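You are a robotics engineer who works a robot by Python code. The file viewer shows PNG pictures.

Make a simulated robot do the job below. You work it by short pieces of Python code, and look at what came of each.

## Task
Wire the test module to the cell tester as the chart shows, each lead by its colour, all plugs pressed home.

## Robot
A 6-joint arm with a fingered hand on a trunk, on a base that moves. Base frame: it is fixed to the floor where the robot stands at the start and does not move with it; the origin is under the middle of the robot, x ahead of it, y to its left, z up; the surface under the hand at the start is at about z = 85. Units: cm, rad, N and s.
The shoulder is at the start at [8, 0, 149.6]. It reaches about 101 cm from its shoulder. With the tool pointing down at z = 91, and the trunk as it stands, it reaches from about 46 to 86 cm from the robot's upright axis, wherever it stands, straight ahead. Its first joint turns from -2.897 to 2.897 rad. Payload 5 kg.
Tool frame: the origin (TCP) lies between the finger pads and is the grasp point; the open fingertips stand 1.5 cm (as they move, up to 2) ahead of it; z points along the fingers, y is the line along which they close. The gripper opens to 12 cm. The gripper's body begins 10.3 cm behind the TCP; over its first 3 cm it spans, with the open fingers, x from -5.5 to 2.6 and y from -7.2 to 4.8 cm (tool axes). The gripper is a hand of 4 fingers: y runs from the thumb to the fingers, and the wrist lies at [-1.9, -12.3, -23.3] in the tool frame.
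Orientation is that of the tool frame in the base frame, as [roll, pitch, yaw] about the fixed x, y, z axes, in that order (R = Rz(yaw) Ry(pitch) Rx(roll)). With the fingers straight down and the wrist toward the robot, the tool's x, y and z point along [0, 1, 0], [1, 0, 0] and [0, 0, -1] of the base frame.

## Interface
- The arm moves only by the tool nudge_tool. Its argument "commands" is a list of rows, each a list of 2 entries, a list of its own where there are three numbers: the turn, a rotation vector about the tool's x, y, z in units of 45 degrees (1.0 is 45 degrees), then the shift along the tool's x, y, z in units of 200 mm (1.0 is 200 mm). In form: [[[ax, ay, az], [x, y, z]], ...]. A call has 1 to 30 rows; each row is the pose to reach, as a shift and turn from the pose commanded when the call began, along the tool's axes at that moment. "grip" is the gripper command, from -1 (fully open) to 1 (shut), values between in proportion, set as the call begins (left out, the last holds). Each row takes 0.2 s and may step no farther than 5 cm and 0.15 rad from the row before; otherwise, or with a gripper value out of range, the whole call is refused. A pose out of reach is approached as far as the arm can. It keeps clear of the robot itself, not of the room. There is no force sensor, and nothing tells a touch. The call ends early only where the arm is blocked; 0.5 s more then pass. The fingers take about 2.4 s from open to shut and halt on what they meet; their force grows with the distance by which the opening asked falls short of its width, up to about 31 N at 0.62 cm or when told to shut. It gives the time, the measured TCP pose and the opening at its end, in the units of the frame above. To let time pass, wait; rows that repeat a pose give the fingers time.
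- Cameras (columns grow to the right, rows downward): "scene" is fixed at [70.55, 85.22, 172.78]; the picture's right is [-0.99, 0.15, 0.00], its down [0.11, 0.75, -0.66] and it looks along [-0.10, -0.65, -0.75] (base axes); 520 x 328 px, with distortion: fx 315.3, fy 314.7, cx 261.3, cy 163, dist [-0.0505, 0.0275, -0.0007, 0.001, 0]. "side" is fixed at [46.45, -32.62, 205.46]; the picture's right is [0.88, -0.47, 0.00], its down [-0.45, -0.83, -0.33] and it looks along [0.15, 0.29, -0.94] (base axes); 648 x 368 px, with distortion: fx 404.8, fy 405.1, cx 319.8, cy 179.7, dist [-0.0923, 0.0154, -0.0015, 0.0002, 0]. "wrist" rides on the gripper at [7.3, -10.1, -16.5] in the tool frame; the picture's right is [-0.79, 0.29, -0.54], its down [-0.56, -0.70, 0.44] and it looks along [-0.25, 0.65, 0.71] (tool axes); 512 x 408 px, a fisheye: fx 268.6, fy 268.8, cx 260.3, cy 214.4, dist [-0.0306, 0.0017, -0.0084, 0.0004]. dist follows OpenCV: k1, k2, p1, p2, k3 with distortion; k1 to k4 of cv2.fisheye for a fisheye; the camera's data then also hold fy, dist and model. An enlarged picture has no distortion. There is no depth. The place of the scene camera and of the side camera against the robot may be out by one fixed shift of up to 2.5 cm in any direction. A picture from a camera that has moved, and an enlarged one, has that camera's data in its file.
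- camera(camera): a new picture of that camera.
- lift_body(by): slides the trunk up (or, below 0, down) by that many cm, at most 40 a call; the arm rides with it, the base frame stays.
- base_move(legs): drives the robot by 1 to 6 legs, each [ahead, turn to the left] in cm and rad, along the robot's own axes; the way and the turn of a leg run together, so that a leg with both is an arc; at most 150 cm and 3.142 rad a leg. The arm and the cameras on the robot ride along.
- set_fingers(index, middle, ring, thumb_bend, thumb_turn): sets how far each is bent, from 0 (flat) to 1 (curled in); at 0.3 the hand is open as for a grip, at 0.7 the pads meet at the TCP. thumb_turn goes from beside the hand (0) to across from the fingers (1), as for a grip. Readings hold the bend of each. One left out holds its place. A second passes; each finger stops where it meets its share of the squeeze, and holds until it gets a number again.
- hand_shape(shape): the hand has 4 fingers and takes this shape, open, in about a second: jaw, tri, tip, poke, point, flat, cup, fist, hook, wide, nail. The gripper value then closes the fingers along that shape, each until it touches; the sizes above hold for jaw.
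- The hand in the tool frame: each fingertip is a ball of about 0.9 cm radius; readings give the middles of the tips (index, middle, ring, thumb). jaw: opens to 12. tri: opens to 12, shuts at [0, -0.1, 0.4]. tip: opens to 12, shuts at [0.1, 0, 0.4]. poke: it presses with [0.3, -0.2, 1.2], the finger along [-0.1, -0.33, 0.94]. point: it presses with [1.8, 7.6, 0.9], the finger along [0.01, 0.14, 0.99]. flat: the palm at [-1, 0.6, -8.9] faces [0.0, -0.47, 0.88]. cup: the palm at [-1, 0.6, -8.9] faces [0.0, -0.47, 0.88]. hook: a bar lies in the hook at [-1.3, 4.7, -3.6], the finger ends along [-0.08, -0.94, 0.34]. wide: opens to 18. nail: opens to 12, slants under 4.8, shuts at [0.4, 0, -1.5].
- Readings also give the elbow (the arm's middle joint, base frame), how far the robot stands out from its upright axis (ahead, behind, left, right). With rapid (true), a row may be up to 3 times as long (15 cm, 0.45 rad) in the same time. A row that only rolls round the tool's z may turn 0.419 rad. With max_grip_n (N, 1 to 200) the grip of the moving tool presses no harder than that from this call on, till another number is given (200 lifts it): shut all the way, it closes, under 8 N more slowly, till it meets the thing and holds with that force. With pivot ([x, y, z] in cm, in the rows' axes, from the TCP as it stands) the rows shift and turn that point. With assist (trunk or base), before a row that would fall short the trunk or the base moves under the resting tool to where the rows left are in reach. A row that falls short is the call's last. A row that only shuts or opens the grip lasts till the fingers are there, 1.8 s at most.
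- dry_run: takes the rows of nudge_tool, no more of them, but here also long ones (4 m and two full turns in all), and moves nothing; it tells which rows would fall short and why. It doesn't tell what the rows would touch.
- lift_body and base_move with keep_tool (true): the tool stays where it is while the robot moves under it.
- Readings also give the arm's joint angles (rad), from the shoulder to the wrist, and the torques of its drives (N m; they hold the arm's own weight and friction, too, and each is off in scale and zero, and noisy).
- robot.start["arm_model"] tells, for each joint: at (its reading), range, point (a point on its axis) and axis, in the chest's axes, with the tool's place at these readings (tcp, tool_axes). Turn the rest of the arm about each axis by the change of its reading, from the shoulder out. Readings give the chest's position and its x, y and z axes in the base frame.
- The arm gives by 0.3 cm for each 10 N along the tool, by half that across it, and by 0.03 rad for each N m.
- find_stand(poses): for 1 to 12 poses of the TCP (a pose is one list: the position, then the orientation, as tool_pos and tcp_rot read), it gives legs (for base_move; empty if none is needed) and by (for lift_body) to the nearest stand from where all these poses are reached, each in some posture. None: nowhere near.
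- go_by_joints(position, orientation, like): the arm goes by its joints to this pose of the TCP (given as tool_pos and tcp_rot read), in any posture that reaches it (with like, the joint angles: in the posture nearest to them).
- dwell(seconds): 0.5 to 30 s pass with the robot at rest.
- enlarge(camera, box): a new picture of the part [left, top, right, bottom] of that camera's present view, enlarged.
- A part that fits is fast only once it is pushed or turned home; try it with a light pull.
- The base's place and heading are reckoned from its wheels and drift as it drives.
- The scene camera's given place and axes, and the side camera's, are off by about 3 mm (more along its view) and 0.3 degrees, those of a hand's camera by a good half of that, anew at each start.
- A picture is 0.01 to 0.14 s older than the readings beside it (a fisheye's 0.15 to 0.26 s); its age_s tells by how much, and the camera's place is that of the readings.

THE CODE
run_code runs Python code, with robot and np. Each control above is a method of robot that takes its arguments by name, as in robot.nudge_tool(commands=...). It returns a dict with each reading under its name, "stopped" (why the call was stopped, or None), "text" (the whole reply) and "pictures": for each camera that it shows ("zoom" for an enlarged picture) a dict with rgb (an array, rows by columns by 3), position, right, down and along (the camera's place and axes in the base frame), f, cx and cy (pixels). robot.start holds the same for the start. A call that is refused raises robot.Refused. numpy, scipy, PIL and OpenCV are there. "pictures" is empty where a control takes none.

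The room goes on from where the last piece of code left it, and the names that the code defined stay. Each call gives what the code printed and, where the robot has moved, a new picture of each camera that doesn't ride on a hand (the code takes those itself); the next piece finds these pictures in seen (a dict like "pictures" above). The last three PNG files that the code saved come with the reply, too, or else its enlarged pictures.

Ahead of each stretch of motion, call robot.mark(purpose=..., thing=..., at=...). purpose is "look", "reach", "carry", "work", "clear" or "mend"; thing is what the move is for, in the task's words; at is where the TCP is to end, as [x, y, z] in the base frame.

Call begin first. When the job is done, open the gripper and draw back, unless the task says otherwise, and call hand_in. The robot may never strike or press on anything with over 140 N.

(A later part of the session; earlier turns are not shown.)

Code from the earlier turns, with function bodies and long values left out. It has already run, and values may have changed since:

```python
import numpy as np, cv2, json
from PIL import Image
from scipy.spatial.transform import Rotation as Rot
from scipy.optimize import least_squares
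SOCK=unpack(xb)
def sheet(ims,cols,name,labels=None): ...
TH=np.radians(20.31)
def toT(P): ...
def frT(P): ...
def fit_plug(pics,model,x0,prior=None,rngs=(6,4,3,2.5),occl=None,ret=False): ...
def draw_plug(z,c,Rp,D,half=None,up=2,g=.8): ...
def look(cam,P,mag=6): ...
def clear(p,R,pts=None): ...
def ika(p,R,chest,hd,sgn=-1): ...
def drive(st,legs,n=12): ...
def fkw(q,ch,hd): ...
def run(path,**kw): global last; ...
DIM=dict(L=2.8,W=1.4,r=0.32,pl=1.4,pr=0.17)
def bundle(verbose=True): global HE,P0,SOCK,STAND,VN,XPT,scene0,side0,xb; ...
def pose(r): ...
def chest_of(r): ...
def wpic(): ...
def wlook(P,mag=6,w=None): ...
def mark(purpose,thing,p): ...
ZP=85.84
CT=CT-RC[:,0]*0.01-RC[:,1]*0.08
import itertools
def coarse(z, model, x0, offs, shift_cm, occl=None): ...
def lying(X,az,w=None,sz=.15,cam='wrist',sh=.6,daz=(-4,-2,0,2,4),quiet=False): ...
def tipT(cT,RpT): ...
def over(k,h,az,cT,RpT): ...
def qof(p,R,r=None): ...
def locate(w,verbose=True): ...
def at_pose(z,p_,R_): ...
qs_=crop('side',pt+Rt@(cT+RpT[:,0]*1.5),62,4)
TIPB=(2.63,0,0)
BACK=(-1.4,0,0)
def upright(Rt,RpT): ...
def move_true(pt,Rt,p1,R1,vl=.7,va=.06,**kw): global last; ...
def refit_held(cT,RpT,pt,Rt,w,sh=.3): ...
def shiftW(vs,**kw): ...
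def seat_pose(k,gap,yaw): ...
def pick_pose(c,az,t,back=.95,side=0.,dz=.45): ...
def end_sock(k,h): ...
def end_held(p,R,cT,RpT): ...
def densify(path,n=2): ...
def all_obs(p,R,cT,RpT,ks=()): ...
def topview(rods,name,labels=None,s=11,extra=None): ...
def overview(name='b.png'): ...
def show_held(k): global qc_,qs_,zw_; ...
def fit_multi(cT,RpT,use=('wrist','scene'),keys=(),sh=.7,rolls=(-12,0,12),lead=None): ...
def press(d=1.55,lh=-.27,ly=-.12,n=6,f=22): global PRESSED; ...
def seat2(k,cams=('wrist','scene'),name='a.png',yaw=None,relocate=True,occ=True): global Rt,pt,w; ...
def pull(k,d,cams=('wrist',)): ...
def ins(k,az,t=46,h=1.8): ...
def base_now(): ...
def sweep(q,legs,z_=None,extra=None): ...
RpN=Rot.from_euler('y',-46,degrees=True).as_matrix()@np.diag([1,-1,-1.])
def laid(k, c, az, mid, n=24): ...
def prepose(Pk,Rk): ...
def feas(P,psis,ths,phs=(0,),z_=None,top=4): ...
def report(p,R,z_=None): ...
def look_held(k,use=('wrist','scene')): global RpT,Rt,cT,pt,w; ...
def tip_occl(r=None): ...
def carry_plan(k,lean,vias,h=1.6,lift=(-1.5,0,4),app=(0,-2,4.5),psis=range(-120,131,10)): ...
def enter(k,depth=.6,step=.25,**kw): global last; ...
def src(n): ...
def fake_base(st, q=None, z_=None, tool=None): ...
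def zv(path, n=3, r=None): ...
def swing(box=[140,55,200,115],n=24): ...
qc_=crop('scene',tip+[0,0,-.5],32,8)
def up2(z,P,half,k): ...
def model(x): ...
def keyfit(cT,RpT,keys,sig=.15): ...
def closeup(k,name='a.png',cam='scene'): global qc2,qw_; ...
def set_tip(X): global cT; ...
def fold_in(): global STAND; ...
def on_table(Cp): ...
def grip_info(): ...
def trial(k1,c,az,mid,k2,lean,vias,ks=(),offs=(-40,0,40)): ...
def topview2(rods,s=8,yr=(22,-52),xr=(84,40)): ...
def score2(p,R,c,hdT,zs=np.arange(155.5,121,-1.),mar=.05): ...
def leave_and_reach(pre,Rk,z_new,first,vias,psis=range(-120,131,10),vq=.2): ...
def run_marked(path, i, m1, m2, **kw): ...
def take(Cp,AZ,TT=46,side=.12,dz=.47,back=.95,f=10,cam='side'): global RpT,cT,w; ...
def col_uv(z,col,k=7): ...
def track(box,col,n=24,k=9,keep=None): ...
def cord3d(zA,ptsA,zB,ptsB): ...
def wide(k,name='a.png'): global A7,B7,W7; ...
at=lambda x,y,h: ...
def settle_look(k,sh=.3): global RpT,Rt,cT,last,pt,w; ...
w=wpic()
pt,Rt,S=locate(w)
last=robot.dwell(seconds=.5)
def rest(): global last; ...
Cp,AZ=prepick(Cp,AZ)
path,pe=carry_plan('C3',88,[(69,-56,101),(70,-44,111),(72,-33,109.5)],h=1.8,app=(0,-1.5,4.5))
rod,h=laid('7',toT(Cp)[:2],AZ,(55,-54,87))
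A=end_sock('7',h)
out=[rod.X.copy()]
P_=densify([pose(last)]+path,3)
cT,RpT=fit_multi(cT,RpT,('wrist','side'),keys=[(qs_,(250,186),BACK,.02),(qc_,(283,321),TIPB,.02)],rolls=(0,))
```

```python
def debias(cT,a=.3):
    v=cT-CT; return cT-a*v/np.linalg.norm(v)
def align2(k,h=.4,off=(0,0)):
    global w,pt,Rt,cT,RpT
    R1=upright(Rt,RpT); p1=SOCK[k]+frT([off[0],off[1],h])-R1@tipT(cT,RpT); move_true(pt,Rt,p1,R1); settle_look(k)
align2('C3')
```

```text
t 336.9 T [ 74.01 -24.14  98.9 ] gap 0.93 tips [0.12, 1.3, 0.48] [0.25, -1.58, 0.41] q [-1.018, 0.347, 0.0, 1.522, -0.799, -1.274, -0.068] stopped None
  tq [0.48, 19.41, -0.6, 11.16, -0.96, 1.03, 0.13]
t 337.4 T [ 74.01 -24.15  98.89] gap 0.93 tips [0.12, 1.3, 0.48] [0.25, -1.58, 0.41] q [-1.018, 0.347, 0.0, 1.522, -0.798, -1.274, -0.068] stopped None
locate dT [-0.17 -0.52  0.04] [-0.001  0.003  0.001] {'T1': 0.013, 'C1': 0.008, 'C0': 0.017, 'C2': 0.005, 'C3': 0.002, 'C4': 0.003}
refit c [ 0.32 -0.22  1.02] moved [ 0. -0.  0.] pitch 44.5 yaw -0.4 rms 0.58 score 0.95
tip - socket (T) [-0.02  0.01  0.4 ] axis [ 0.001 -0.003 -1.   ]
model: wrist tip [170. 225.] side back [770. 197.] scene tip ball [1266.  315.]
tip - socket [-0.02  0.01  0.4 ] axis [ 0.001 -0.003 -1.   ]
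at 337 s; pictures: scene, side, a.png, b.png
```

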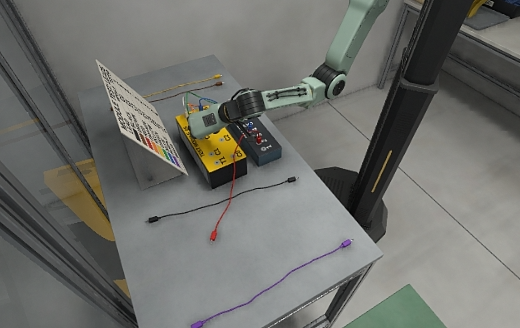

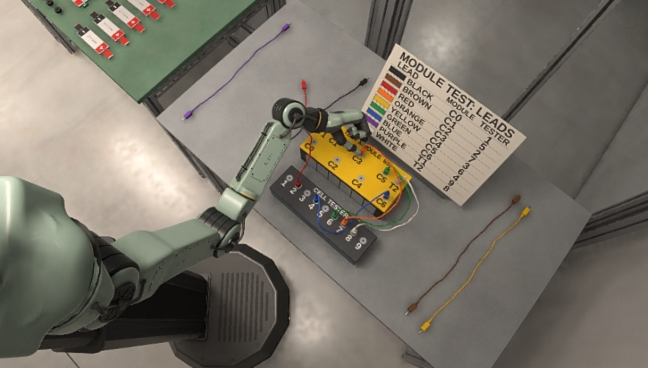

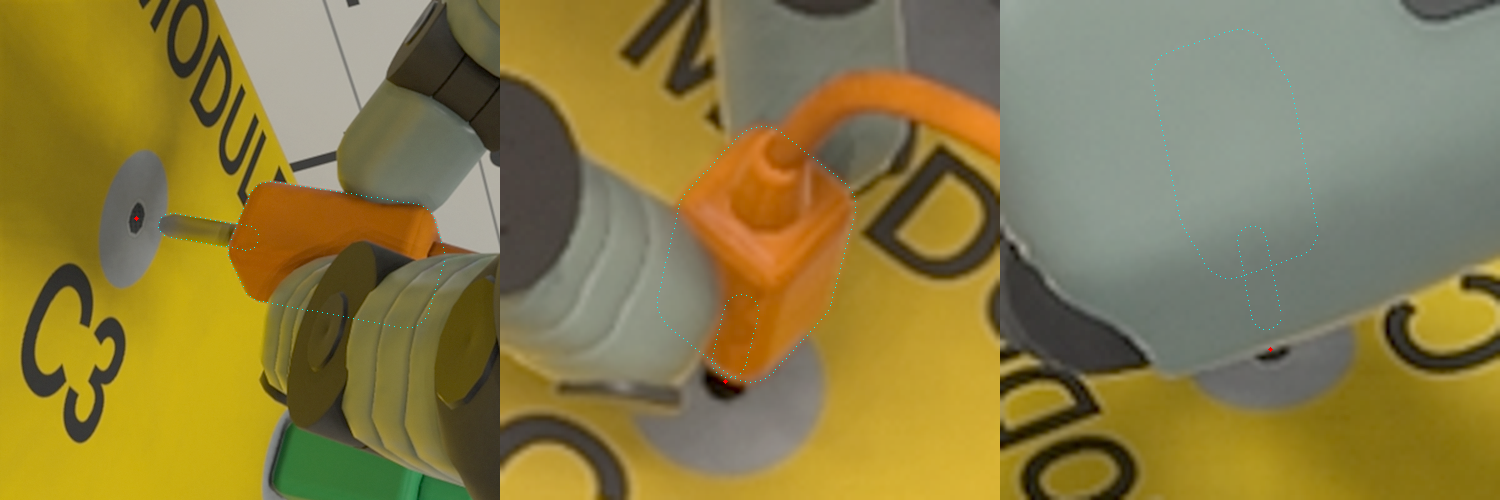

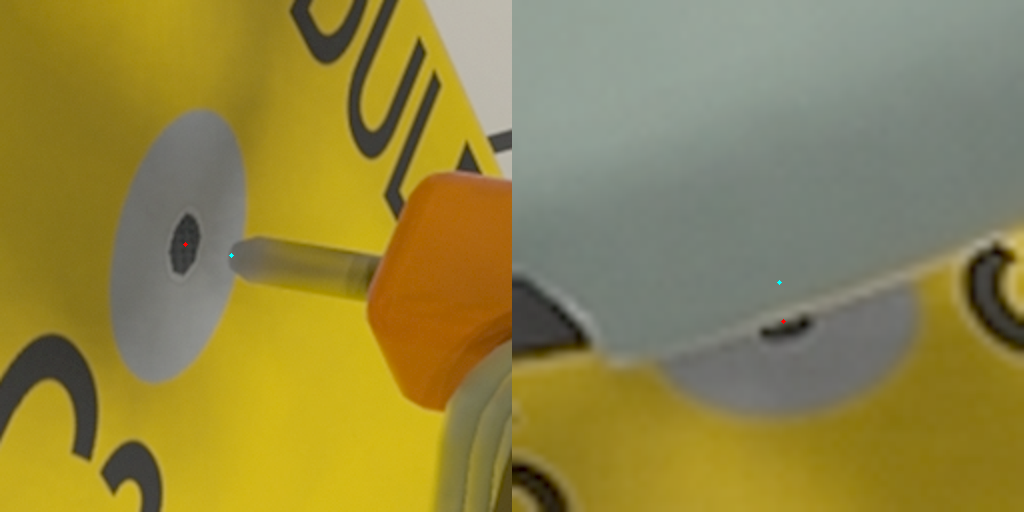

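```python
def plug_in2(k,cams=('wrist',),d=1.9,dp=1.35):
    global w,pt,Rt,cT,RpT
    enter(k,.7); w=wpic(); pt,Rt,S=locate(w); cT,RpT,_=refit_held(cT,RpT,pt,Rt,w); closeup(k,'c.png')
    e=pt+Rt@tipT(cT,RpT)-SOCK[k]
    if e[2]>-.25 or np.linalg.norm(e[:2])>.2: print('NOT ENTERED?'); show_held(k); return False
    press(d,n=7); rest(); g=seat2(k,cams,name='b.png')
    if g[0]>.08: print('NOT HOME?'); return False
    g=pull(k,dp,cams); return g[0]<.08
ok=plug_in2('C3',('wrist','side')); print(ok)
```

```text
t 339.0 T [ 73.98 -24.18  97.93] gap 0.82 tips [0.12, 1.3, 0.48] [0.16, -1.37, 0.36] q [-1.016, 0.347, 0.0, 1.496, -0.806, -1.255, -0.047] stopped None
locate dT [-0.04 -0.47  0.13] [-0.004  0.001  0.001] {'T1': 0.001, 'C1': 0.008, 'C0': 0.001, 'C2': 0.009, 'C4': 0.003}
refit c [ 0.27 -0.23  1.01] moved [-0.05 -0.   -0.02] pitch 45.0 yaw -1.4 rms 0.53 score 0.80
tip - socket [ 0.03 -0.02 -0.42] axis [-0.015 -0.013 -1.   ]
t 340.9 T [ 74.09 -24.18  97.  ] gap 0.89 tips [0.39, 1.2, 0.5] [-0.27, -1.25, 0.29] q [-1.016, 0.342, 0.0, 1.466, -0.82, -1.225, -0.01] stopped None
  tq [2.66, 7.91, -0.68, 2.35, 1.76, -1.06, 0.36]
seat C3 wrist gap 0.36 yaw 3 rms 1.16 score 0.94
seat C3 side gap 0.77 yaw -3 rms 0.70 score 0.95
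NOT HOME?
False
at 341 s; pictures: scene, side, c.png, b.png
```

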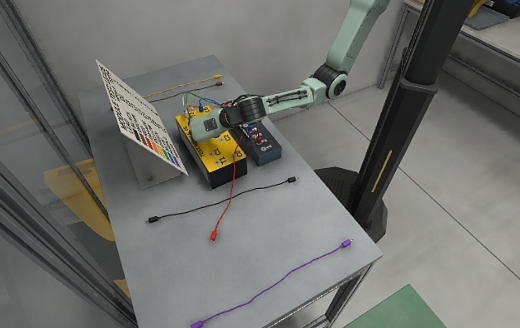

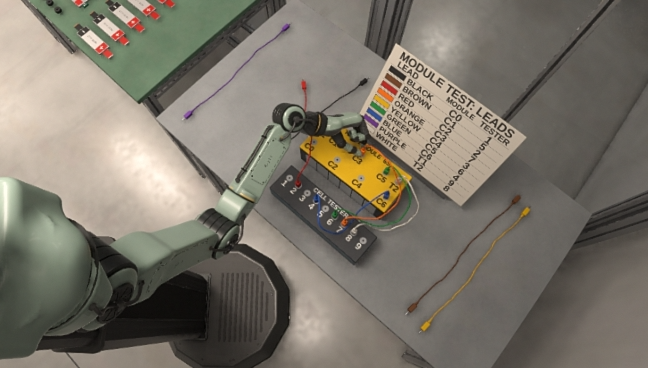

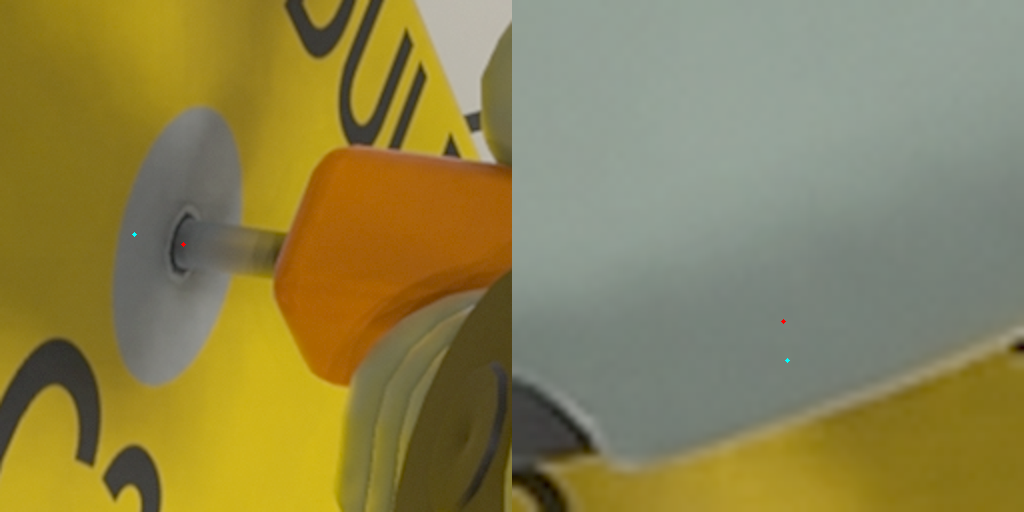

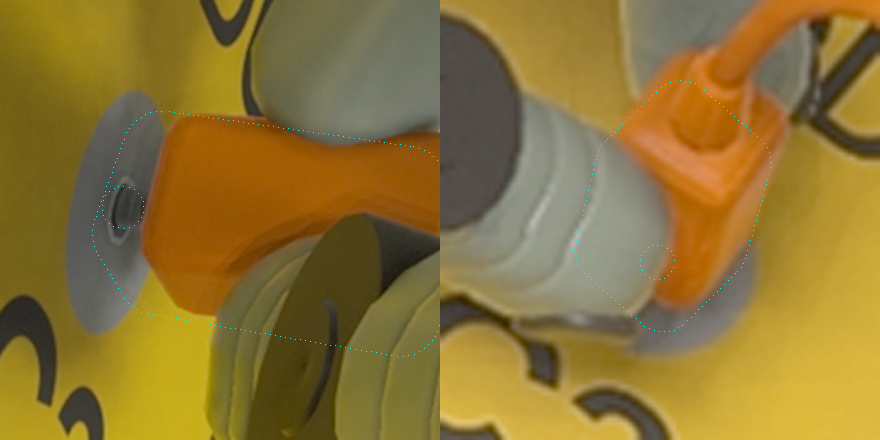

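```python
def tilt_fit(k,gap0=.4,cams=('wrist','side')):
    p_,R_=pose(last); P=SOCK[k]+[0,0,1.4+gap0]; occl=[((C-p_)@R_@Rt.T+pt,r_) for C,r_ in tip_occl()]
    zs=[at_pose(wlook(p_+R_@Rt.T@(P-pt),6,w),pt,Rt) if c=='wrist' else look(c,P) for c in cams]; yaw=np.arctan2(Rt[1,1],Rt[0,1]); D=dict(DIM); D['pl']=D['pr']+.01
    def model(x):
        c,Rp=seat_pose(k,x[0],x[1]); Q=Rot.from_rotvec(frT([-x[3],x[2],0])).as_matrix(); o=SOCK[k]-[0,0,.4]; return o+Q@(c-o)+frT([x[4],x[5],0]),Q@Rp,D
    best=None
    for a,b in itertools.product((-.08,0,.08),repeat=2):
        x,rms=fit_plug(zs,model,[gap0,yaw,a,b,0,0],prior=lambda x:np.r_[(x[1]-yaw)/.15,x[2:4]/.15,x[4:]/.02],rngs=(3,3,2.5,2),occl=occl)
        sc=np.mean([coarse(z,model,x,[np.zeros(6)],.001,occl)[0] for z in zs])
        if best is None or rms-sc<best[0]: best=(rms-sc,rms,x)
    _,rms,x=best; print('gap %.2f yaw %.0f top leans (x,y) %.3f %.3f shift'%(x[0],np.degrees(x[1]-TH),x[2],x[3]),x[4:].round(2),'rms %.2f'%rms)
    sheet([draw_plug(z,*model(x),half=130,up=1.7,g=.6)[:440,:440] if c=='wrist' else draw_plug(z,*model(x),half=44,up=5,g=.6) for z,c in zip(zs,cams)],len(cams),'a.png'); return x
x=tilt_fit('C3')
```

```text
gap 0.38 yaw 7 top leans (x,y) 0.072 -0.007 shift [0.   0.01] rms 0.48
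at 341 s; pictures: a.png
```

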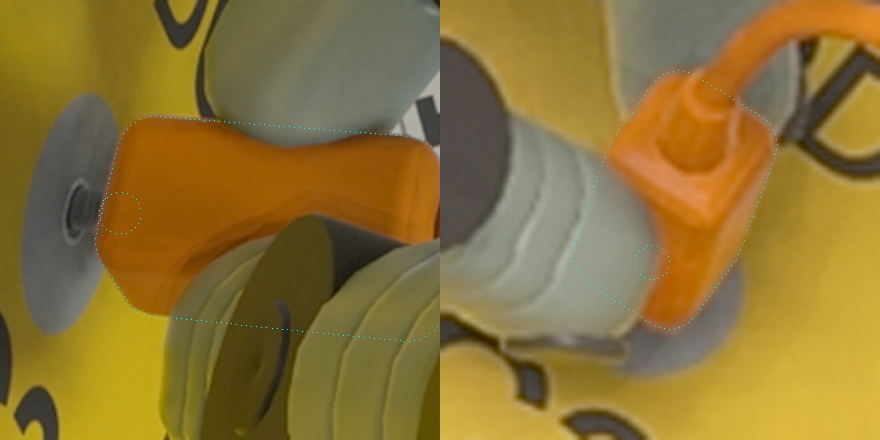

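```python
mark('work','plug into C3',SOCK['C3']+[0,0,2]); shiftW([(-.17,0,0),(-.3,0,-.1),(-.33,0,-.25)]); PRESSED=PRESSED+frT([-.33,0,0]); rest()
g=seat2('C3',('wrist','side'),name='b.png'); x=tilt_fit('C3',max(g[0],0))
```

```text
t 342.2 T [ 74.05 -24.25  96.63] gap 0.9 tips [0.45, 1.34, 0.54] [-0.25, -1.36, 0.29] q [-1.016, 0.332, 0.0, 1.473, -0.82, -1.218, -0.007] stopped None
  tq [3.5, 6.62, -0.56, 1.95, 0.96, -2.04, 0.26]
seat C3 wrist gap 0.00 yaw 7 rms 0.88 score 0.99
seat C3 side gap 0.15 yaw 5 rms 0.55 score 0.98
gap -0.00 yaw 7 top leans (x,y) 0.031 -0.001 shift [0.01 0.01] rms 0.49
at 343 s; pictures: scene, side, b.png, a.png
```

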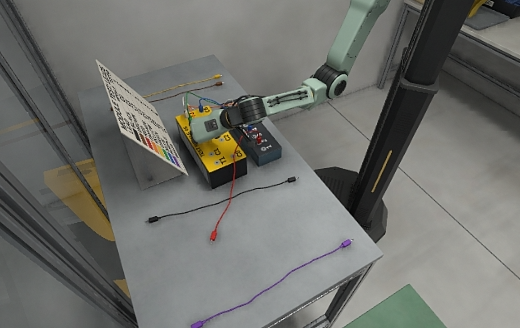

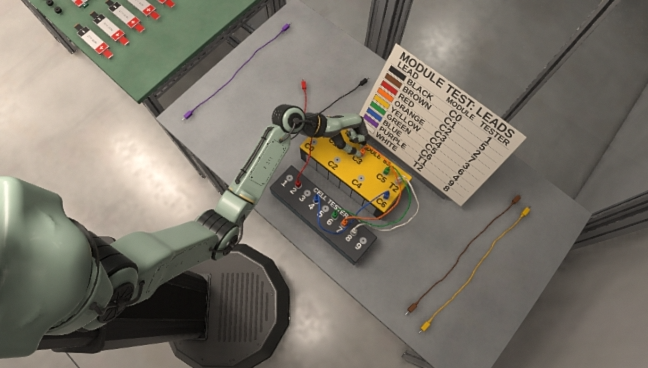

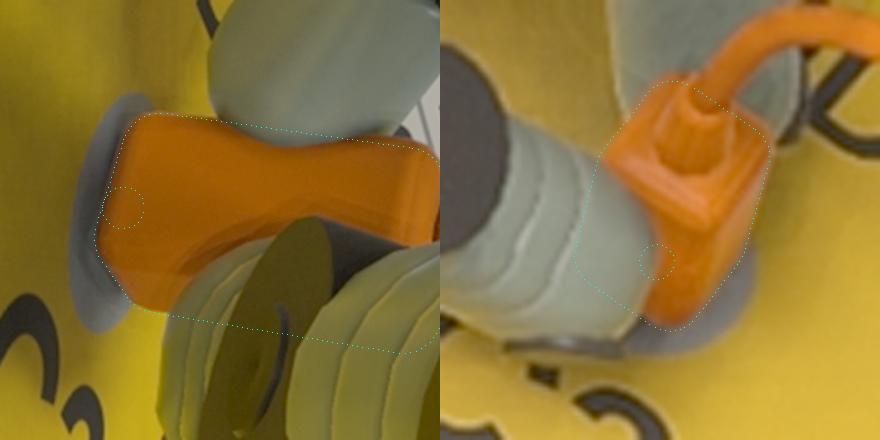

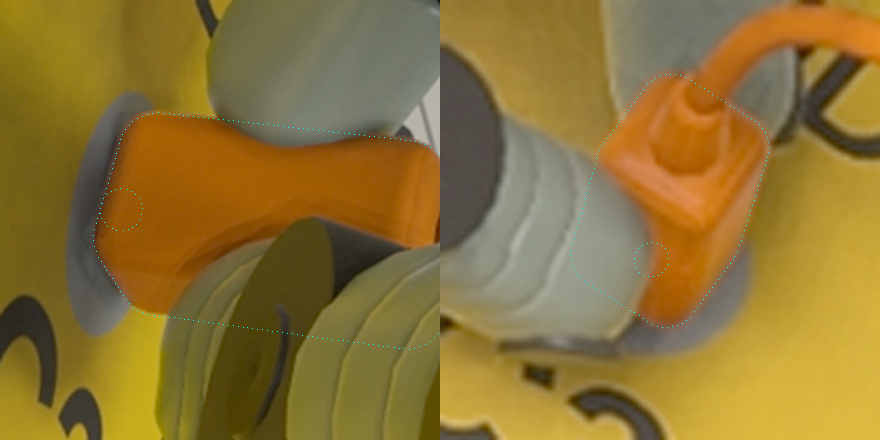

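```python
g=pull('C3',1.4,('wrist','side')); print(g)
cN=np.array([.3,-.22,1.05])
def Rp_(t): return Rot.from_euler('y',-np.radians(t)).as_matrix()@np.diag([1,-1,-1.])
Cb,Ab_,_=lying(XPT['brown_n'],173,cam='side',sz=.05,daz=range(-8,9,2)); Cy,Ay,_=lying(XPT['yellow_n'],175,cam='side',sz=.05,daz=range(-8,9,2)); XPT['brown_n']=Cb
def poses_for(t):
    Rq=Rp_(t); hi=lambda v:(prepose(*v),v[1])
    return {'br':hi(pick_pose(Cb,Ab_,t)),'ye':hi(pick_pose(Cy,Ay,t)),'5':over('5',1.8,180,cN,Rq),'3':over('3',1.8,180,cN,RpN),'C1@130':over('C1',1.8,130,cN,RpN),'C1@100':over('C1',1.8,100,cN,RpN),'C4@100':over('C4',1.8,100,cN,Rq),'C4@135':over('C4',1.8,135,cN,Rq),'free':pick_pose(frT([71,-60,ZP]),-10,46)}
for t in (46,38):
    PS=poses_for(t); print('t',t)
    for c,h in [((13,-67.5),-55),((11,-60),-70),((10,-55),-70),((10,-45),-70),((8,-50),-55),((6,-50),-55),((13,-50),-83),((6,-60),-55)]:
        print(c,h,{k:score2(*v,c,h,zs=np.arange(155.5,124,-2.)) for k,v in PS.items()})
```

```text
t 344.0 T [ 73.94 -24.19  96.9 ] gap 0.82 tips [0.35, 1.25, 0.5] [-0.15, -1.54, 0.27] q [-1.016, 0.344, 0.0, 1.475, -0.808, -1.243, -0.026] stopped None
  tq [0.61, 23.44, -0.75, 12.8, -2.17, 1.37, 0.07]
seat C3 wrist gap 0.01 yaw 6 rms 0.42 score 1.00
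seat C3 side gap -0.04 yaw -0 rms 0.58 score 0.97
[np.float64(0.009436642662906445), np.float64(-0.038831682563498095)]
lying T [ 50.17 -64.81  85.82] az 172.6 rms 0.84 score 0.85
lying T [ 48.56 -70.79  85.83] az 177.1 rms 0.52 score 0.87
t 46
(13, -67.5) -55 {'br': '153-155', 'ye': '155-155', '5': '125-155', '3': '129-155', 'C1@130': '125-135', 'C1@100': '---', 'C4@100': '125-149', 'C4@135': '125-155', 'free': '127-153'}
(11, -60) -70 {'br': '151-151', 'ye': '---', '5': '125-155', '3': '---', 'C1@130': '---', 'C1@100': '---', 'C4@100': '---', 'C4@135': '---', 'free': '127-155'}
(10, -55) -70 {'br': '---', 'ye': '---', '5': '125-155', '3': '131-155', 'C1@130': '---', 'C1@100': '---', 'C4@100': '---', 'C4@135': '125-155', 'free': '125-155'}
(10, -45) -70 {'br': '---', 'ye': '---', '5': '125-155', '3': '125-155', 'C1@130': '125-155', 'C1@100': '---', 'C4@100': '125-155', 'C4@135': '125-155', 'free': '127-155'}
(8, -50) -55 {'br': '---', 'ye': '---', '5': '125-155', '3': '125-155', 'C1@130': '125-155', 'C1@100': '125-141', 'C4@100': '125-155', 'C4@135': '125-155', 'free': '125-155'}
(6, -50) -55 {'br': '---', 'ye': '---', '5': '125-155', '3': '125-155', 'C1@130': '125-155', 'C1@100': '125-135', 'C4@100': '125-155', 'C4@135': '125-155', 'free': '125-155'}
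(13, -50) -83 {'br': '---', 'ye': '---', '5': '125-155', '3': '---', 'C1@130': '---', 'C1@100': '---', 'C4@100': '---', 'C4@135': '---', 'free': '127-155'}
(6, -60) -55 {'br': '---', 'ye': '---', '5': '125-155', '3': '125-155', 'C1@130': '125-143', 'C1@100': '---', 'C4@100': '125-153', 'C4@135': '125-155', 'free': '125-153'}
t 38
(13, -67.5) -55 {'br': '153-155', 'ye': '---', '5': '125-155', '3': '129-155', 'C1@130': '125-135', 'C1@100': '---', 'C4@100': '125-141', 'C4@135': '125-155', 'free': '127-153'}
(11, -60) -70 {'br': '153-155', 'ye': '155-155', '5': '127-155', '3': '---', 'C1@130': '---', 'C1@100': '---', 'C4@100': '---', 'C4@135': '---', 'free': '127-155'}
(10, -55) -70 {'br': '153-153', 'ye': '---', '5': '125-155', '3': '131-155', 'C1@130': '---', 'C1@100': '---', 'C4@100': '---', 'C4@135': '135-155', 'free': '125-155'}
(10, -45) -70 {'br': '---', 'ye': '---', '5': '127-155', '3': '125-155', 'C1@130': '125-155', 'C1@100': '---', 'C4@100': '125-155', 'C4@135': '125-155', 'free': '127-155'}
(8, -50) -55 {'br': '151-151', 'ye': '---', '5': '125-155', '3': '125-155', 'C1@130': '125-155', 'C1@100': '125-141', 'C4@100': '125-155', 'C4@135': '125-155', 'free': '125-155'}
(6, -50) -55 {'br': '---', 'ye': '---', '5': '125-155', '3': '125-155', 'C1@130': '125-155', 'C1@100': '125-135', 'C4@100': '125-155', 'C4@135': '125-155', 'free': '125-155'}
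(13, -50) -83 {'br': '153-153', 'ye': '---', '5': '143-149', '3': '---', 'C1@130': '---', 'C1@100': '---', 'C4@100': '---', 'C4@135': '---', 'free': '127-155'}
(6, -60) -55 {'br': '151-151', 'ye': '---', '5': '125-155', '3': '125-155', 'C1@130': '125-143', 'C1@100': '---', 'C4@100': '125-147', 'C4@135': '125-155', 'free': '125-153'}
at 344 s; pictures: scene, side, a.png
```

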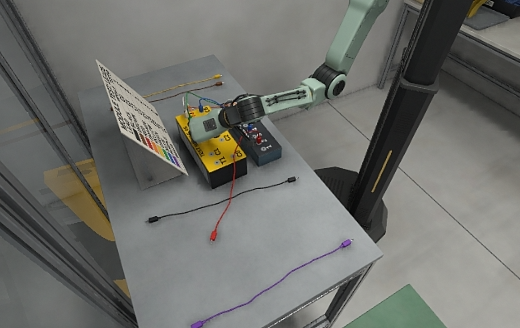

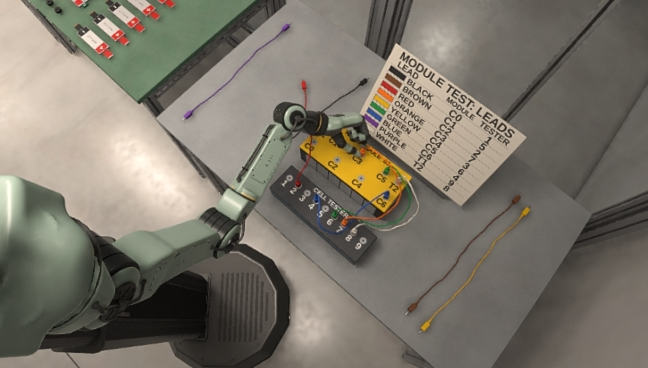

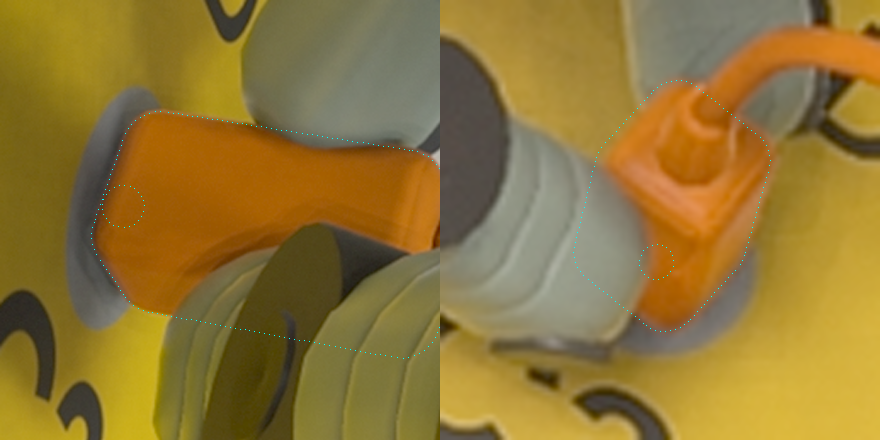

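```python
def marg(ps,sx,sy,z_,hdT=-55):
    h=np.radians(hdT); c=frT([sx-8*np.cos(h),sy-8*np.sin(h),z_]); return min(ika(p,R,c,h+TH)[1] for p,R in ps)
def both(C,az,t): v=pick_pose(C,az,t); return [v,(v[0]-v[1][:,2]*1.6+[0,0,.7],v[1])]
for nm,C,az in (('brown',Cb,172.6),('yellow',Cy,177.1)):
  for t,da in ((46,0),(40,0),(42,-8)):
    print(nm,t,da); ps=both(C,az+da,t)
    for sy in (-55,-62,-69,-76,-83):
        print('  sy',sy,[ '%.2f@%d'%max((marg(ps,sx,sy,z_),z_) for z_ in np.arange(155.8,140,-.6)) for sx in (6,10,14,18,22)])
for nm,az in (('brown_f',-8),('yellow_f',-5.7)):
    for t in (46,40,34): print(nm,t,clear(*pick_pose(XPT[nm],az,t)))
```

```text
brown 46 0
  sy -55 ['-1.26@140', '-0.09@142', '-0.07@146', '-0.03@151', '0.00@154']
  sy -62 ['-0.15@140', '-0.03@145', '0.01@149', '0.03@153', '0.02@155']
  sy -69 ['-0.00@141', '0.04@146', '0.07@151', '0.09@154', '0.04@155']
  sy -76 ['0.05@142', '0.10@147', '0.14@151', '0.17@155', '0.11@155']
  sy -83 ['0.11@141', '0.16@146', '0.19@151', '0.23@154', '0.21@155']
brown 40 0
  sy -55 ['-0.06@140', '-0.03@145', '0.01@150', '0.03@154', '-0.01@155']
  sy -62 ['-0.01@143', '0.05@148', '0.08@152', '0.08@155', '-0.01@155']
  sy -69 ['0.06@145', '0.10@149', '0.14@154', '0.10@155', '0.04@155']
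  sy -76 ['0.12@145', '0.17@150', '0.19@154', '0.17@155', '0.12@155']
  sy -83 ['0.18@145', '0.22@149', '0.25@153', '0.26@155', '0.22@155']
brown 42 -8
  sy -55 ['-0.04@140', '-0.01@145', '0.02@150', '0.05@154', '0.02@155']
  sy -62 ['0.03@143', '0.06@148', '0.10@152', '0.10@155', '0.01@155']
  sy -69 ['0.10@145', '0.14@150', '0.16@154', '0.13@155', '0.07@155']
  sy -76 ['0.16@146', '0.21@151', '0.23@154', '0.20@155', '0.15@155']
  sy -83 ['0.23@146', '0.27@150', '0.30@154', '0.30@155', '0.26@155']
yellow 46 0
  sy -55 ['-1.90@140', '-0.14@140', '-0.13@145', '-0.10@149', '-0.07@152']
  sy -62 ['-0.61@140', '-0.11@144', '-0.06@148', '-0.01@152', '-0.01@155']
  sy -69 ['-0.06@141', '-0.02@146', '0.01@151', '0.03@154', '-0.03@155']
  sy -76 ['-0.01@143', '0.03@148', '0.07@152', '0.10@155', '0.01@155']
  sy -83 ['0.05@143', '0.08@148', '0.12@152', '0.16@155', '0.09@155']
yellow 40 0
  sy -55 ['-0.65@140', '-0.10@143', '-0.06@148', '-0.03@152', '-0.00@155']
  sy -62 ['-0.05@142', '-0.04@147', '0.00@152', '0.04@155', '-0.06@155']
  sy -69 ['-0.01@145', '0.03@149', '0.07@154', '0.03@155', '-0.05@155']
  sy -76 ['0.05@146', '0.09@151', '0.13@155', '0.07@155', '0.01@155']
  sy -83 ['0.12@146', '0.15@151', '0.19@155', '0.14@155', '0.10@155']
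yellow 42 -8
  sy -55 ['-0.71@140', '-0.09@143', '-0.05@148', '-0.04@151', '0.01@155']
  sy -62 ['-0.03@142', '-0.01@147', '0.02@151', '0.05@155', '-0.03@155']
  sy -69 ['0.04@145', '0.05@149', '0.09@154', '0.06@155', '-0.02@155']
  sy -76 ['0.09@146', '0.13@151', '0.16@155', '0.10@155', '0.04@155']
  sy -83 ['0.16@147', '0.19@151', '0.22@155', '0.17@155', '0.13@155']
brown_f 46 {'table': 0.7, 'mod': 11.0, 'tes': 22.4, 'chart': -1.1}
brown_f 40 {'table': 0.8, 'mod': 12.4, 'tes': 24.5, 'chart': -0.3}
brown_f 34 {'table': 0.8, 'mod': 14.0, 'tes': 26.8, 'chart': -0.9}
yellow_f 46 {'table': 0.7, 'mod': 15.5, 'tes': 23.3, 'chart': 3.5}
yellow_f 40 {'table': 0.8, 'mod': 16.4, 'tes': 25.2, 'chart': 3.7}
yellow_f 34 {'table': 0.8, 'mod': 17.6, 'tes': 27.4, 'chart': 3.4}
at 344 s; pictures: none, as the robot has not moved
```

```python
cR,hR=(9.7,-70.2),-64
keep=last; p_,R_=pose(last)
rR=fake_base(np.r_[cR,np.radians(hR)],qof(p_,R_),153.5); last=rR
for t in (44,40):
    for nm,C,az in (('brown',Cb,172.6),('yellow',Cy,177.1)):
        print(nm,t,[(z_,round(min(ika(p,R,np.r_[chest_of(last)[0][:2],z_],chest_of(last)[1])[1] for p,R in both(C,az,t)),2)) for z_ in (149,151,153,155)])
print('5',report(*over('5',-1.4,180,cN,Rp_(40)))); print('5',report(*over('5',1.8,180,cN,Rp_(40))))
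ch,hd=chest_of(last)
for P in ([72,-55,129],[60,-54,124],[52,-53,114],[53,-40,108],[80,-72,128],[74,-70,150]): feas(P,range(50,121,10),(-46,),phs=(-6,-20),top=3)
last=keep
# the way there
pk=p_+frT([-1.5,7,11]); st=base_now(); r1=fake_base(st+[0,0,np.radians(-40)],z_=153.5,tool=(pk+[0,0,6.5],R_)); last=r1; print(report(*pose(r1)))
def solve2(goal,hg,a3,guess):
    st=base_now(); mk=lambda v:[(v[1],v[0]),(a3,np.radians(hg)-st[2]-v[0])]
    return mk(least_squares(lambda v:drive(st,mk(v))[-1][:2]-goal,guess).x)
legs=solve2(cR,hR,12,[0,48]); print(legs); sweep(qof(*pose(r1)),legs); print(toT(pose(fake_base(drive(base_now(),legs)[-1],qof(*pose(r1))))[0])); last=keep
```

```text
brown 44 [(149, np.float64(0.07)), (151, np.float64(0.14)), (153, np.float64(0.03)), (155, np.float64(-0.6))]
yellow 44 [(149, np.float64(-0.04)), (151, np.float64(0.03)), (153, np.float64(0.05)), (155, np.float64(-0.54))]
brown 40 [(149, np.float64(0.07)), (151, np.float64(0.12)), (153, np.float64(0.19)), (155, np.float64(0.07))]
yellow 40 [(149, np.float64(-0.04)), (151, np.float64(0.02)), (153, np.float64(0.08)), (155, np.float64(0.09))]
5 q [-2.12  0.18  0.    1.38 -0.36 -0.56 -0.68] m 0.75 col 1.1 {'table': 7.6, 'mod': 8.7, 'tes': 1.7, 'chart': 28.3, 'arm': 17.4}{'blue': 1.0, 'white': 7.3}
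5 q [-2.12  0.17  0.    1.48 -0.31 -0.65 -0.74] m 0.75 col 1.1 {'table': 10.8, 'mod': 9.0, 'tes': 4.9, 'chart': 28.9, 'arm': 20.2}{'blue': -0.1, 'white': 7.7}
[72, -55, 129]
    (np.float64(0.51), 80, -46, -20, [-1.23, 0.43, 0.0, 2.05, 0.77, -1.49, -1.37])
    (np.float64(0.45), 50, -46, -6, [-1.61, 0.47, 0.0, 2.1, -0.23, -1.55, -0.84])
    (np.float64(0.44), 70, -46, -20, [-1.31, 0.39, 0.0, 2.12, 0.55, -1.43, -1.23])
[60, -54, 124]
    (np.float64(0.35), 100, -46, -20, [-1.17, 0.24, 0.0, 2.17, 1.08, -1.66, -1.58])
    (np.float64(0.29), 90, -46, -20, [-1.23, 0.17, 0.0, 2.27, 0.91, -1.55, -1.47])
    (np.float64(0.26), 100, -46, -6, [-1.3, 0.24, 0.0, 2.3, 0.75, -1.69, -1.46])
[52, -53, 114]
    (np.float64(0.35), 110, -46, -20, [-1.18, 0.0, 0.0, 2.13, 1.16, -1.66, -1.89])
    (np.float64(0.34), 100, -46, -20, [-1.22, -0.08, 0.0, 2.22, 1.05, -1.5, -1.8])
    (np.float64(0.3), 120, -46, -6, [-1.25, 0.02, 0.0, 2.21, 0.99, -1.7, -1.87])
[53, -40, 108]
    (0.61, 110, -46, -20, [-1.52, 0.05, 0.0, 1.89, 1.01, -1.3, -1.92])
    (0.6, 120, -46, -6, [-1.58, 0.07, 0.0, 1.96, 0.81, -1.35, -1.85])
    (np.float64(0.59), 100, -46, -20, [-1.59, -0.03, 0.0, 1.98, 0.87, -1.12, -1.77])
[80, -72, 128]
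    (np.float64(0.62), 60, -46, -20, [-0.99, 0.47, 0.0, 1.94, 0.68, -1.39, -1.36])
    (np.float64(0.56), 50, -46, -20, [-1.07, 0.44, 0.0, 2.0, 0.46, -1.33, -1.21])
    (np.float64(0.54), 50, -46, -6, [-1.19, 0.5, 0.0, 2.0, 0.12, -1.47, -1.07])
[74, -70, 150]
    (np.float64(0.16), 70, -46, -20, [-0.96, 0.89, 0.0, 2.07, 0.9, -1.85, -1.04])
    (np.float64(0.16), 80, -46, -20, [-0.91, 0.92, 0.0, 1.96, 1.09, -1.85, -1.14])
    (np.float64(0.14), 60, -46, -20, [-1.02, 0.87, 0.0, 2.16, 0.68, -1.87, -0.97])
q [-1.86  0.55  0.    1.47 -0.85 -1.48 -0.08] m 0.53 col 3.8 {'table': 28.8, 'mod': 19.1, 'tes': 25.8, 'chart': 17.5, 'arm': 26.2}{'blue': 21.7, 'white': 24.8}
[(np.float64(47.0402920079507), np.float64(-0.038313280507045716)), (12, np.float64(0.4589905922471108))]
sweep {'table': 28.7, 'mod': 19.1, 'tes': 25.8, 'chart': 16.7, 'arm': 25.9, 'wall': 5.8, 'legs': 6.7, 'blue': 13.1, 'white': 10.5}
[ 72.283 -48.372 114.397]
at 344 s; pictures: none, as the robot has not moved
```

```python
import inspect
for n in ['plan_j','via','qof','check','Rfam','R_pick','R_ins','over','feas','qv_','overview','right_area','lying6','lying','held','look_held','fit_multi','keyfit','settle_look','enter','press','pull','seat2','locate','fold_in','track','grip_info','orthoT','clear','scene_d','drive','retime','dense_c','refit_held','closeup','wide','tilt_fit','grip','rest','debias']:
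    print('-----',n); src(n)
overview()
```

```text
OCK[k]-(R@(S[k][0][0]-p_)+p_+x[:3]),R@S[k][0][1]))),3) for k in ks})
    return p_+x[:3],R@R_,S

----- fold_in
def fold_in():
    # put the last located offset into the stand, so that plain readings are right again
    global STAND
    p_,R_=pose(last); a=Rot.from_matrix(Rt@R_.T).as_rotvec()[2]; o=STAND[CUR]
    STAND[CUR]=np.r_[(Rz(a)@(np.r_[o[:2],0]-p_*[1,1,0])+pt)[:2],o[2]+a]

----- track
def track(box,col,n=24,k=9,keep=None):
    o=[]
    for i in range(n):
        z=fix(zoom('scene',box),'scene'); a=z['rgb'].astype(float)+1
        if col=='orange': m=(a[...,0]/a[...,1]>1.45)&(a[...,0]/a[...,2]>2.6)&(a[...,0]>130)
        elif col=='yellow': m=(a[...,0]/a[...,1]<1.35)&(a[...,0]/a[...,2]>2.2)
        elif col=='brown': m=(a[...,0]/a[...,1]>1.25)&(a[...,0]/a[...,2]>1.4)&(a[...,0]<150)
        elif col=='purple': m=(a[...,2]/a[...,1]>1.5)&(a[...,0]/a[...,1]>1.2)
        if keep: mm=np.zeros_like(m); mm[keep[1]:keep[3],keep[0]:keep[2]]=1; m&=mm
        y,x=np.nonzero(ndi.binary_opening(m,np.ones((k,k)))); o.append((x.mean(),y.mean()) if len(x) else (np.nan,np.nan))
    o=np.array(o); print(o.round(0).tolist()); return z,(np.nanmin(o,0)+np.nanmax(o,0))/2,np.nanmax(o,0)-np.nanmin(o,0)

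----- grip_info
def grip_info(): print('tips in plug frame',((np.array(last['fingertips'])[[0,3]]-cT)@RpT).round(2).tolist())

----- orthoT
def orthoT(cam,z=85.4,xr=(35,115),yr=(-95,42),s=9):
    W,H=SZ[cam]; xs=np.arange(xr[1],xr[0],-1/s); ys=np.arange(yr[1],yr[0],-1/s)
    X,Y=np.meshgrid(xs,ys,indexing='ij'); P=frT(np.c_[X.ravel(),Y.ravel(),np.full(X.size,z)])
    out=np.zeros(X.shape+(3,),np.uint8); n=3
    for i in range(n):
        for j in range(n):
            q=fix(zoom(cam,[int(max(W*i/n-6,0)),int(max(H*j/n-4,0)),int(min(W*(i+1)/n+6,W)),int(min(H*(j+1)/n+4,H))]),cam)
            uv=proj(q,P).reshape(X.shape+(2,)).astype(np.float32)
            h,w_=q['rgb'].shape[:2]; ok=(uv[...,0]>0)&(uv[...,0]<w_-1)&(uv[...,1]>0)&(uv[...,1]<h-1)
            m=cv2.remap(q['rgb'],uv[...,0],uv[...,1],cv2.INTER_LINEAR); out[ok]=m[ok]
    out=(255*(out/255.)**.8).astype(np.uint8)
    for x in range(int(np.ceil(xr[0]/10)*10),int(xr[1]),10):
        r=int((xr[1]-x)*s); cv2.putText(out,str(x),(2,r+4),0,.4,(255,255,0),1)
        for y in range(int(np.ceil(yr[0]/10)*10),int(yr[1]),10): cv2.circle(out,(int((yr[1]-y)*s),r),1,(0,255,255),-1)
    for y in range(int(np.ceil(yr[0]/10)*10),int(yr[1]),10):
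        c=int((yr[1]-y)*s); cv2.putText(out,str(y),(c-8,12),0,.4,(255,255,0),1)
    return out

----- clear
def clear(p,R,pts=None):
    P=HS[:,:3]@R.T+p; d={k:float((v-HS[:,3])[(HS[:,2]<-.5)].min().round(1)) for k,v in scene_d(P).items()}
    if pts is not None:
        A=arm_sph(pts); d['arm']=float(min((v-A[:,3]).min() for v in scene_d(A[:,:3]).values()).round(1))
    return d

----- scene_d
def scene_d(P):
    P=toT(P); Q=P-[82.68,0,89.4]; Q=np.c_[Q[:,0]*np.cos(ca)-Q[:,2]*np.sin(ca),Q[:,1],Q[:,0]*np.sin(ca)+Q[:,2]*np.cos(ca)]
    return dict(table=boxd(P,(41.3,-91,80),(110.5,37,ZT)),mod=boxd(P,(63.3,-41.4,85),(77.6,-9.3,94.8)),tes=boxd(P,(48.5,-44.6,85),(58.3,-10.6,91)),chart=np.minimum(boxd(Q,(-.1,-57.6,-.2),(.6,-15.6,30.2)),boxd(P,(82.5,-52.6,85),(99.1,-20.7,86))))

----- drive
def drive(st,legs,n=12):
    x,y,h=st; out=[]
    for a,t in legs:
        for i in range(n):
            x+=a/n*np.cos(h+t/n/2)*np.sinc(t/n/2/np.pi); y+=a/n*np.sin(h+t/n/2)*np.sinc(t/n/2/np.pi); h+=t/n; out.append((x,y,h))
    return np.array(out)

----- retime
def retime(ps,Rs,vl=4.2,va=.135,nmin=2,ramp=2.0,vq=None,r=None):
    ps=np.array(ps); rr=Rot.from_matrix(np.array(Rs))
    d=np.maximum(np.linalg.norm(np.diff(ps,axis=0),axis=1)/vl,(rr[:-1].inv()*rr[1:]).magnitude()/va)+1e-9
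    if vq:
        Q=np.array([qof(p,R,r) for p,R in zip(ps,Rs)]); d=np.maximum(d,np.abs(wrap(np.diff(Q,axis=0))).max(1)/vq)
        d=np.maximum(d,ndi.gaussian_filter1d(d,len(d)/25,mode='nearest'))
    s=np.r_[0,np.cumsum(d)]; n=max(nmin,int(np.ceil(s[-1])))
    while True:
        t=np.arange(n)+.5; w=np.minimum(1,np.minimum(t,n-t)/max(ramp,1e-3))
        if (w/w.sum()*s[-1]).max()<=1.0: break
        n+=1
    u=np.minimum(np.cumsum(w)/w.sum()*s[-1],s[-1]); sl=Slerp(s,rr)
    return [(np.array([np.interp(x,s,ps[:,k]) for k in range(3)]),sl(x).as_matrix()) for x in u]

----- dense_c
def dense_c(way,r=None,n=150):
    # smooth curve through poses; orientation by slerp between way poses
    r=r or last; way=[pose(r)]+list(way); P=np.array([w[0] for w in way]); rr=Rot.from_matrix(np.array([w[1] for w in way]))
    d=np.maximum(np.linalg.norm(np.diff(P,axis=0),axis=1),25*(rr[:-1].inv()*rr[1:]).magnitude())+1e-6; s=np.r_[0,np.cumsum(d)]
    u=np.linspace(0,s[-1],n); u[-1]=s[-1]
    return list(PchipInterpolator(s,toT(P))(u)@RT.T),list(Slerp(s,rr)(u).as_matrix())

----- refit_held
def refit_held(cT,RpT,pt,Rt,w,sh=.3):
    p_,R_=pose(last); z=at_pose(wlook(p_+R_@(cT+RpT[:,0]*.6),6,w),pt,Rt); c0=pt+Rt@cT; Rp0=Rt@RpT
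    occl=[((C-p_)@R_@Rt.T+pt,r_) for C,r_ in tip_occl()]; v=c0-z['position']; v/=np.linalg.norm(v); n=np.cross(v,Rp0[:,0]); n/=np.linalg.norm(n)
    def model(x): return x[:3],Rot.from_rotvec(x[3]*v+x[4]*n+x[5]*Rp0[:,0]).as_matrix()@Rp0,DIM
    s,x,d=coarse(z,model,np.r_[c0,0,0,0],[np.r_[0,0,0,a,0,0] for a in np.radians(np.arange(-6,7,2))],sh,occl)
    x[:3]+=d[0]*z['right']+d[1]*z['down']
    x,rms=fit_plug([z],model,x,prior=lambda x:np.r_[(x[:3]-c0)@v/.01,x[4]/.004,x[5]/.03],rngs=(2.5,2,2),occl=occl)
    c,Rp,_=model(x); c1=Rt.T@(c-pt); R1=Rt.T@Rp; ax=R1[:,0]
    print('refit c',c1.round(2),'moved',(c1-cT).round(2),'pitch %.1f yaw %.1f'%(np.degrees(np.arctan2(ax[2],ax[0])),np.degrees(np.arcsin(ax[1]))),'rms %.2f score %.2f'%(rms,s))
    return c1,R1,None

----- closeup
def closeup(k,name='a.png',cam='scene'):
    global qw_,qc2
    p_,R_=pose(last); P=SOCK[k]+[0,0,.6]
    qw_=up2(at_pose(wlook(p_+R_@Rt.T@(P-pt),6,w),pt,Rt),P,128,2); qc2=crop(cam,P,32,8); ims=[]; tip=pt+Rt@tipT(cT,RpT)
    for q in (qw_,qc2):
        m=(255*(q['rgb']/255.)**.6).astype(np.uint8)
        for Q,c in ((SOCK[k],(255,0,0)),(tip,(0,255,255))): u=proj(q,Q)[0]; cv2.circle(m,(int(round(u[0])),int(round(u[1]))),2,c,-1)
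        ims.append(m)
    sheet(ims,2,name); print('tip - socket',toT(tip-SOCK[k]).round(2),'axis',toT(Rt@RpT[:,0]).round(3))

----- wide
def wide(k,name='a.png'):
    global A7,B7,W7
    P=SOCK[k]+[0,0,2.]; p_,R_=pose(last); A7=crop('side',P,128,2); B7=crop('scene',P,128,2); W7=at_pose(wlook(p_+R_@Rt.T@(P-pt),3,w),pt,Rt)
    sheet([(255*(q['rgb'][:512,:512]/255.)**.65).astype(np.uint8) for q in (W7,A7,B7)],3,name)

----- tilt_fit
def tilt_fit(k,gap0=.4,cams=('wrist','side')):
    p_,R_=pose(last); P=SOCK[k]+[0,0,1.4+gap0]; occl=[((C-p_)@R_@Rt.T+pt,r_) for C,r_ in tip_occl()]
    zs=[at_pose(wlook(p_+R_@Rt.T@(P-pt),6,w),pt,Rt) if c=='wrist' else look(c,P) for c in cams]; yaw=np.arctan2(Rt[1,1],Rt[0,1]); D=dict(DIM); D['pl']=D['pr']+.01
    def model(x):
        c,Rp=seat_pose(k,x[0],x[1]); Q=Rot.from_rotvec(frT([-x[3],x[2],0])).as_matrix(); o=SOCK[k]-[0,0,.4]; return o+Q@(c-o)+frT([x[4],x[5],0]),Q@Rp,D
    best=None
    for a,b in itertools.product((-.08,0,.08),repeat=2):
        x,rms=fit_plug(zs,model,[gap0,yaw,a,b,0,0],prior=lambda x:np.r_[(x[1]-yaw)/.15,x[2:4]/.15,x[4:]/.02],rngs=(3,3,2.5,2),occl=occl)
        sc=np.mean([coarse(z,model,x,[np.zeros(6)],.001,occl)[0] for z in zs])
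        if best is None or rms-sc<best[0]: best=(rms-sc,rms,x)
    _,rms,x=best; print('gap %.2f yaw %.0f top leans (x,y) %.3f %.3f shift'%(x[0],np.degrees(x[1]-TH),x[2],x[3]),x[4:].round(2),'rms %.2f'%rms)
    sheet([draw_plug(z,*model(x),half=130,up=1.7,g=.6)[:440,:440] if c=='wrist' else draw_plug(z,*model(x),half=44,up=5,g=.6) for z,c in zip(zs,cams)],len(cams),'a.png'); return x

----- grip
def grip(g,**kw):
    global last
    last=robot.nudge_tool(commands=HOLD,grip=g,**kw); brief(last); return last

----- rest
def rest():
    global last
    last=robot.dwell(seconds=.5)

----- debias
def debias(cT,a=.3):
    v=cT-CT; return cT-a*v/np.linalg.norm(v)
at 344 s; pictures: b.png
```

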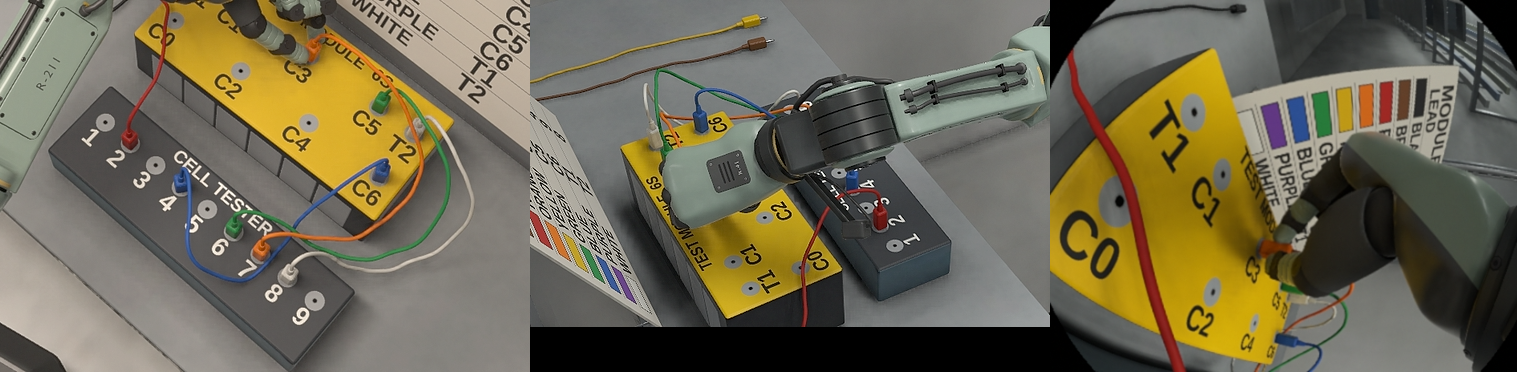

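```python
p_,R_=pose(last); st=base_now(); print(st, np.degrees(st[2]))
cR=np.array([9.7,-70.2])
pr=p_+frT((-3.5,7,12))+[0,0,6.5]
st1=np.r_[st[:2],st[2]-np.radians(40)]
keep=last
last=fake_base(st1,z_=153.6,tool=(pr,R_)); q1=qof(pr,R_); print('q after turn',q1.round(2),report(pr,R_))
for hR in (-56,-58,-60,-62):
    legs=solve2(cR,hR,12,[0,48]); print(hR,np.round(legs,3)); sweep(q1,legs)
    e=drive(base_now(),legs)[-1]; print('  tool end',toT(fkw(q1,frT([e[0],e[1],153.6]),e[2]+TH)[0]).round(1))
last=keep
for hR in (-56,-58,-60,-62):
  for c in ([9.7,-70.2],[9.7,-68],[11,-70],[8,-70]):
    o=[]
    for nm,(C,az) in (('brown',(Cb,172.6)),('yellow',(Cy,177.1))):
        for t in (40,43):
            o.append(nm[0]+str(t)+' '+' '.join(score2(*v,c,hR) for v in both(C,az,t)))
    o.append('5: '+' '.join(score2(*ins('5',az,38),c,hR) for az in (180,190)))
    print(hR,c,' | '.join(o))
```

```text
[  6.398 -11.57   -0.84 ] -48.10303449961497
q after turn [-1.87  0.51  0.    1.56 -0.85 -1.52 -0.12] q [-1.87  0.51  0.    1.56 -0.85 -1.52 -0.12] m 0.48 col 3.8 {'table': 29.8, 'mod': 20.1, 'tes': 25.9, 'chart': 19.8, 'arm': 26.3}{'blue': 20.9, 'white': 25.4}
-56 [[47.295 -0.065]
 [12.     0.625]]
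sweep {'table': 29.8, 'mod': 20.1, 'tes': 24.9, 'chart': 19.5, 'arm': 26.1, 'wall': 5.8, 'legs': 6.7, 'blue': 13.6, 'white': 11.4}
  tool end [ 66.9 -40.9 115.4]
-58 [[47.225 -0.058]
 [12.     0.584]]
sweep {'table': 29.8, 'mod': 20.1, 'tes': 25.1, 'chart': 19.4, 'arm': 26.1, 'wall': 5.8, 'legs': 6.7, 'blue': 13.6, 'white': 11.4}
  tool end [ 67.9 -43.  115.4]
-60 [[47.159 -0.052]
 [12.     0.542]]
sweep {'table': 29.8, 'mod': 20.1, 'tes': 25.4, 'chart': 19.3, 'arm': 26.0, 'wall': 5.8, 'legs': 6.7, 'blue': 13.6, 'white': 11.4}
  tool end [ 68.8 -45.  115.4]
-62 [[47.097 -0.045]
 [12.     0.501]]
sweep {'table': 29.8, 'mod': 20.1, 'tes': 25.8, 'chart': 19.1, 'arm': 26.0, 'wall': 5.8, 'legs': 6.7, 'blue': 13.6, 'white': 11.4}
  tool end [ 69.7 -47.1 115.4]
-56 [9.7, -70.2] b40 148-155 149-155 | b43 148-153 149-154 | y40 151-155 153-155 | y43 151-154 152-154 | 5: 121-155 121-155
-56 [9.7, -68] b40 149-155 150-155 | b43 149-153 150-154 | y40 152-155 153-155 | y43 152-153 153-154 | 5: 121-155 121-155
-56 [11, -70] b40 148-155 150-155 | b43 149-155 150-155 | y40 152-155 154-155 | y43 152-155 153-155 | 5: 121-155 121-155
-56 [8, -70] b40 147-153 148-154 | b43 147-152 148-152 | y40 150-154 152-154 | y43 150-152 151-152 | 5: 121-155 121-155
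-58 [9.7, -70.2] b40 147-155 149-155 | b43 148-153 149-154 | y40 151-155 153-155 | y43 151-153 152-154 | 5: 121-155 121-155
-58 [9.7, -68] b40 148-155 150-155 | b43 149-153 150-154 | y40 152-155 153-155 | y43 151-153 153-154 | 5: 121-155 121-155
-58 [11, -70] b40 148-155 150-155 | b43 148-154 150-155 | y40 152-155 153-155 | y43 152-155 153-155 | 5: 121-155 121-155
-58 [8, -70] b40 147-153 148-154 | b43 147-151 148-152 | y40 150-153 152-154 | y43 150-152 151-152 | 5: 121-155 121-155
-60 [9.7, -70.2] b40 147-155 149-155 | b43 147-153 149-154 | y40 151-155 152-155 | y43 151-153 152-154 | 5: 125-155 121-155
-60 [9.7, -68] b40 148-155 150-155 | b43 148-153 150-154 | y40 152-154 153-155 | y43 151-153 152-153 | 5: 121-155 121-155
-60 [11, -70] b40 148-155 149-155 | b43 148-154 150-155 | y40 152-155 153-155 | y43 152-154 153-155 | 5: 130-155 121-155
-60 [8, -70] b40 146-153 148-154 | b43 146-151 148-152 | y40 150-153 151-154 | y43 150-151 151-152 | 5: 121-155 121-155
-62 [9.7, -70.2] b40 147-154 148-155 | b43 147-153 148-153 | y40 151-155 152-155 | y43 151-153 152-154 | 5: 133-155 121-155
-62 [9.7, -68] b40 148-154 149-155 | b43 148-153 149-153 | y40 151-154 153-155 | y43 151-153 152-153 | 5: 124-155 121-155
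-62 [11, -70] b40 148-155 149-155 | b43 148-154 149-155 | y40 152-155 153-155 | y43 152-154 153-155 | 5: 133-136 121-155
-62 [8, -70] b40 146-153 147-154 | b43 146-151 147-152 | y40 150-153 151-154 | y43 150-151 151-152 | 5: 121-155 121-155
at 344 s; pictures: none, as the robot has not moved
```

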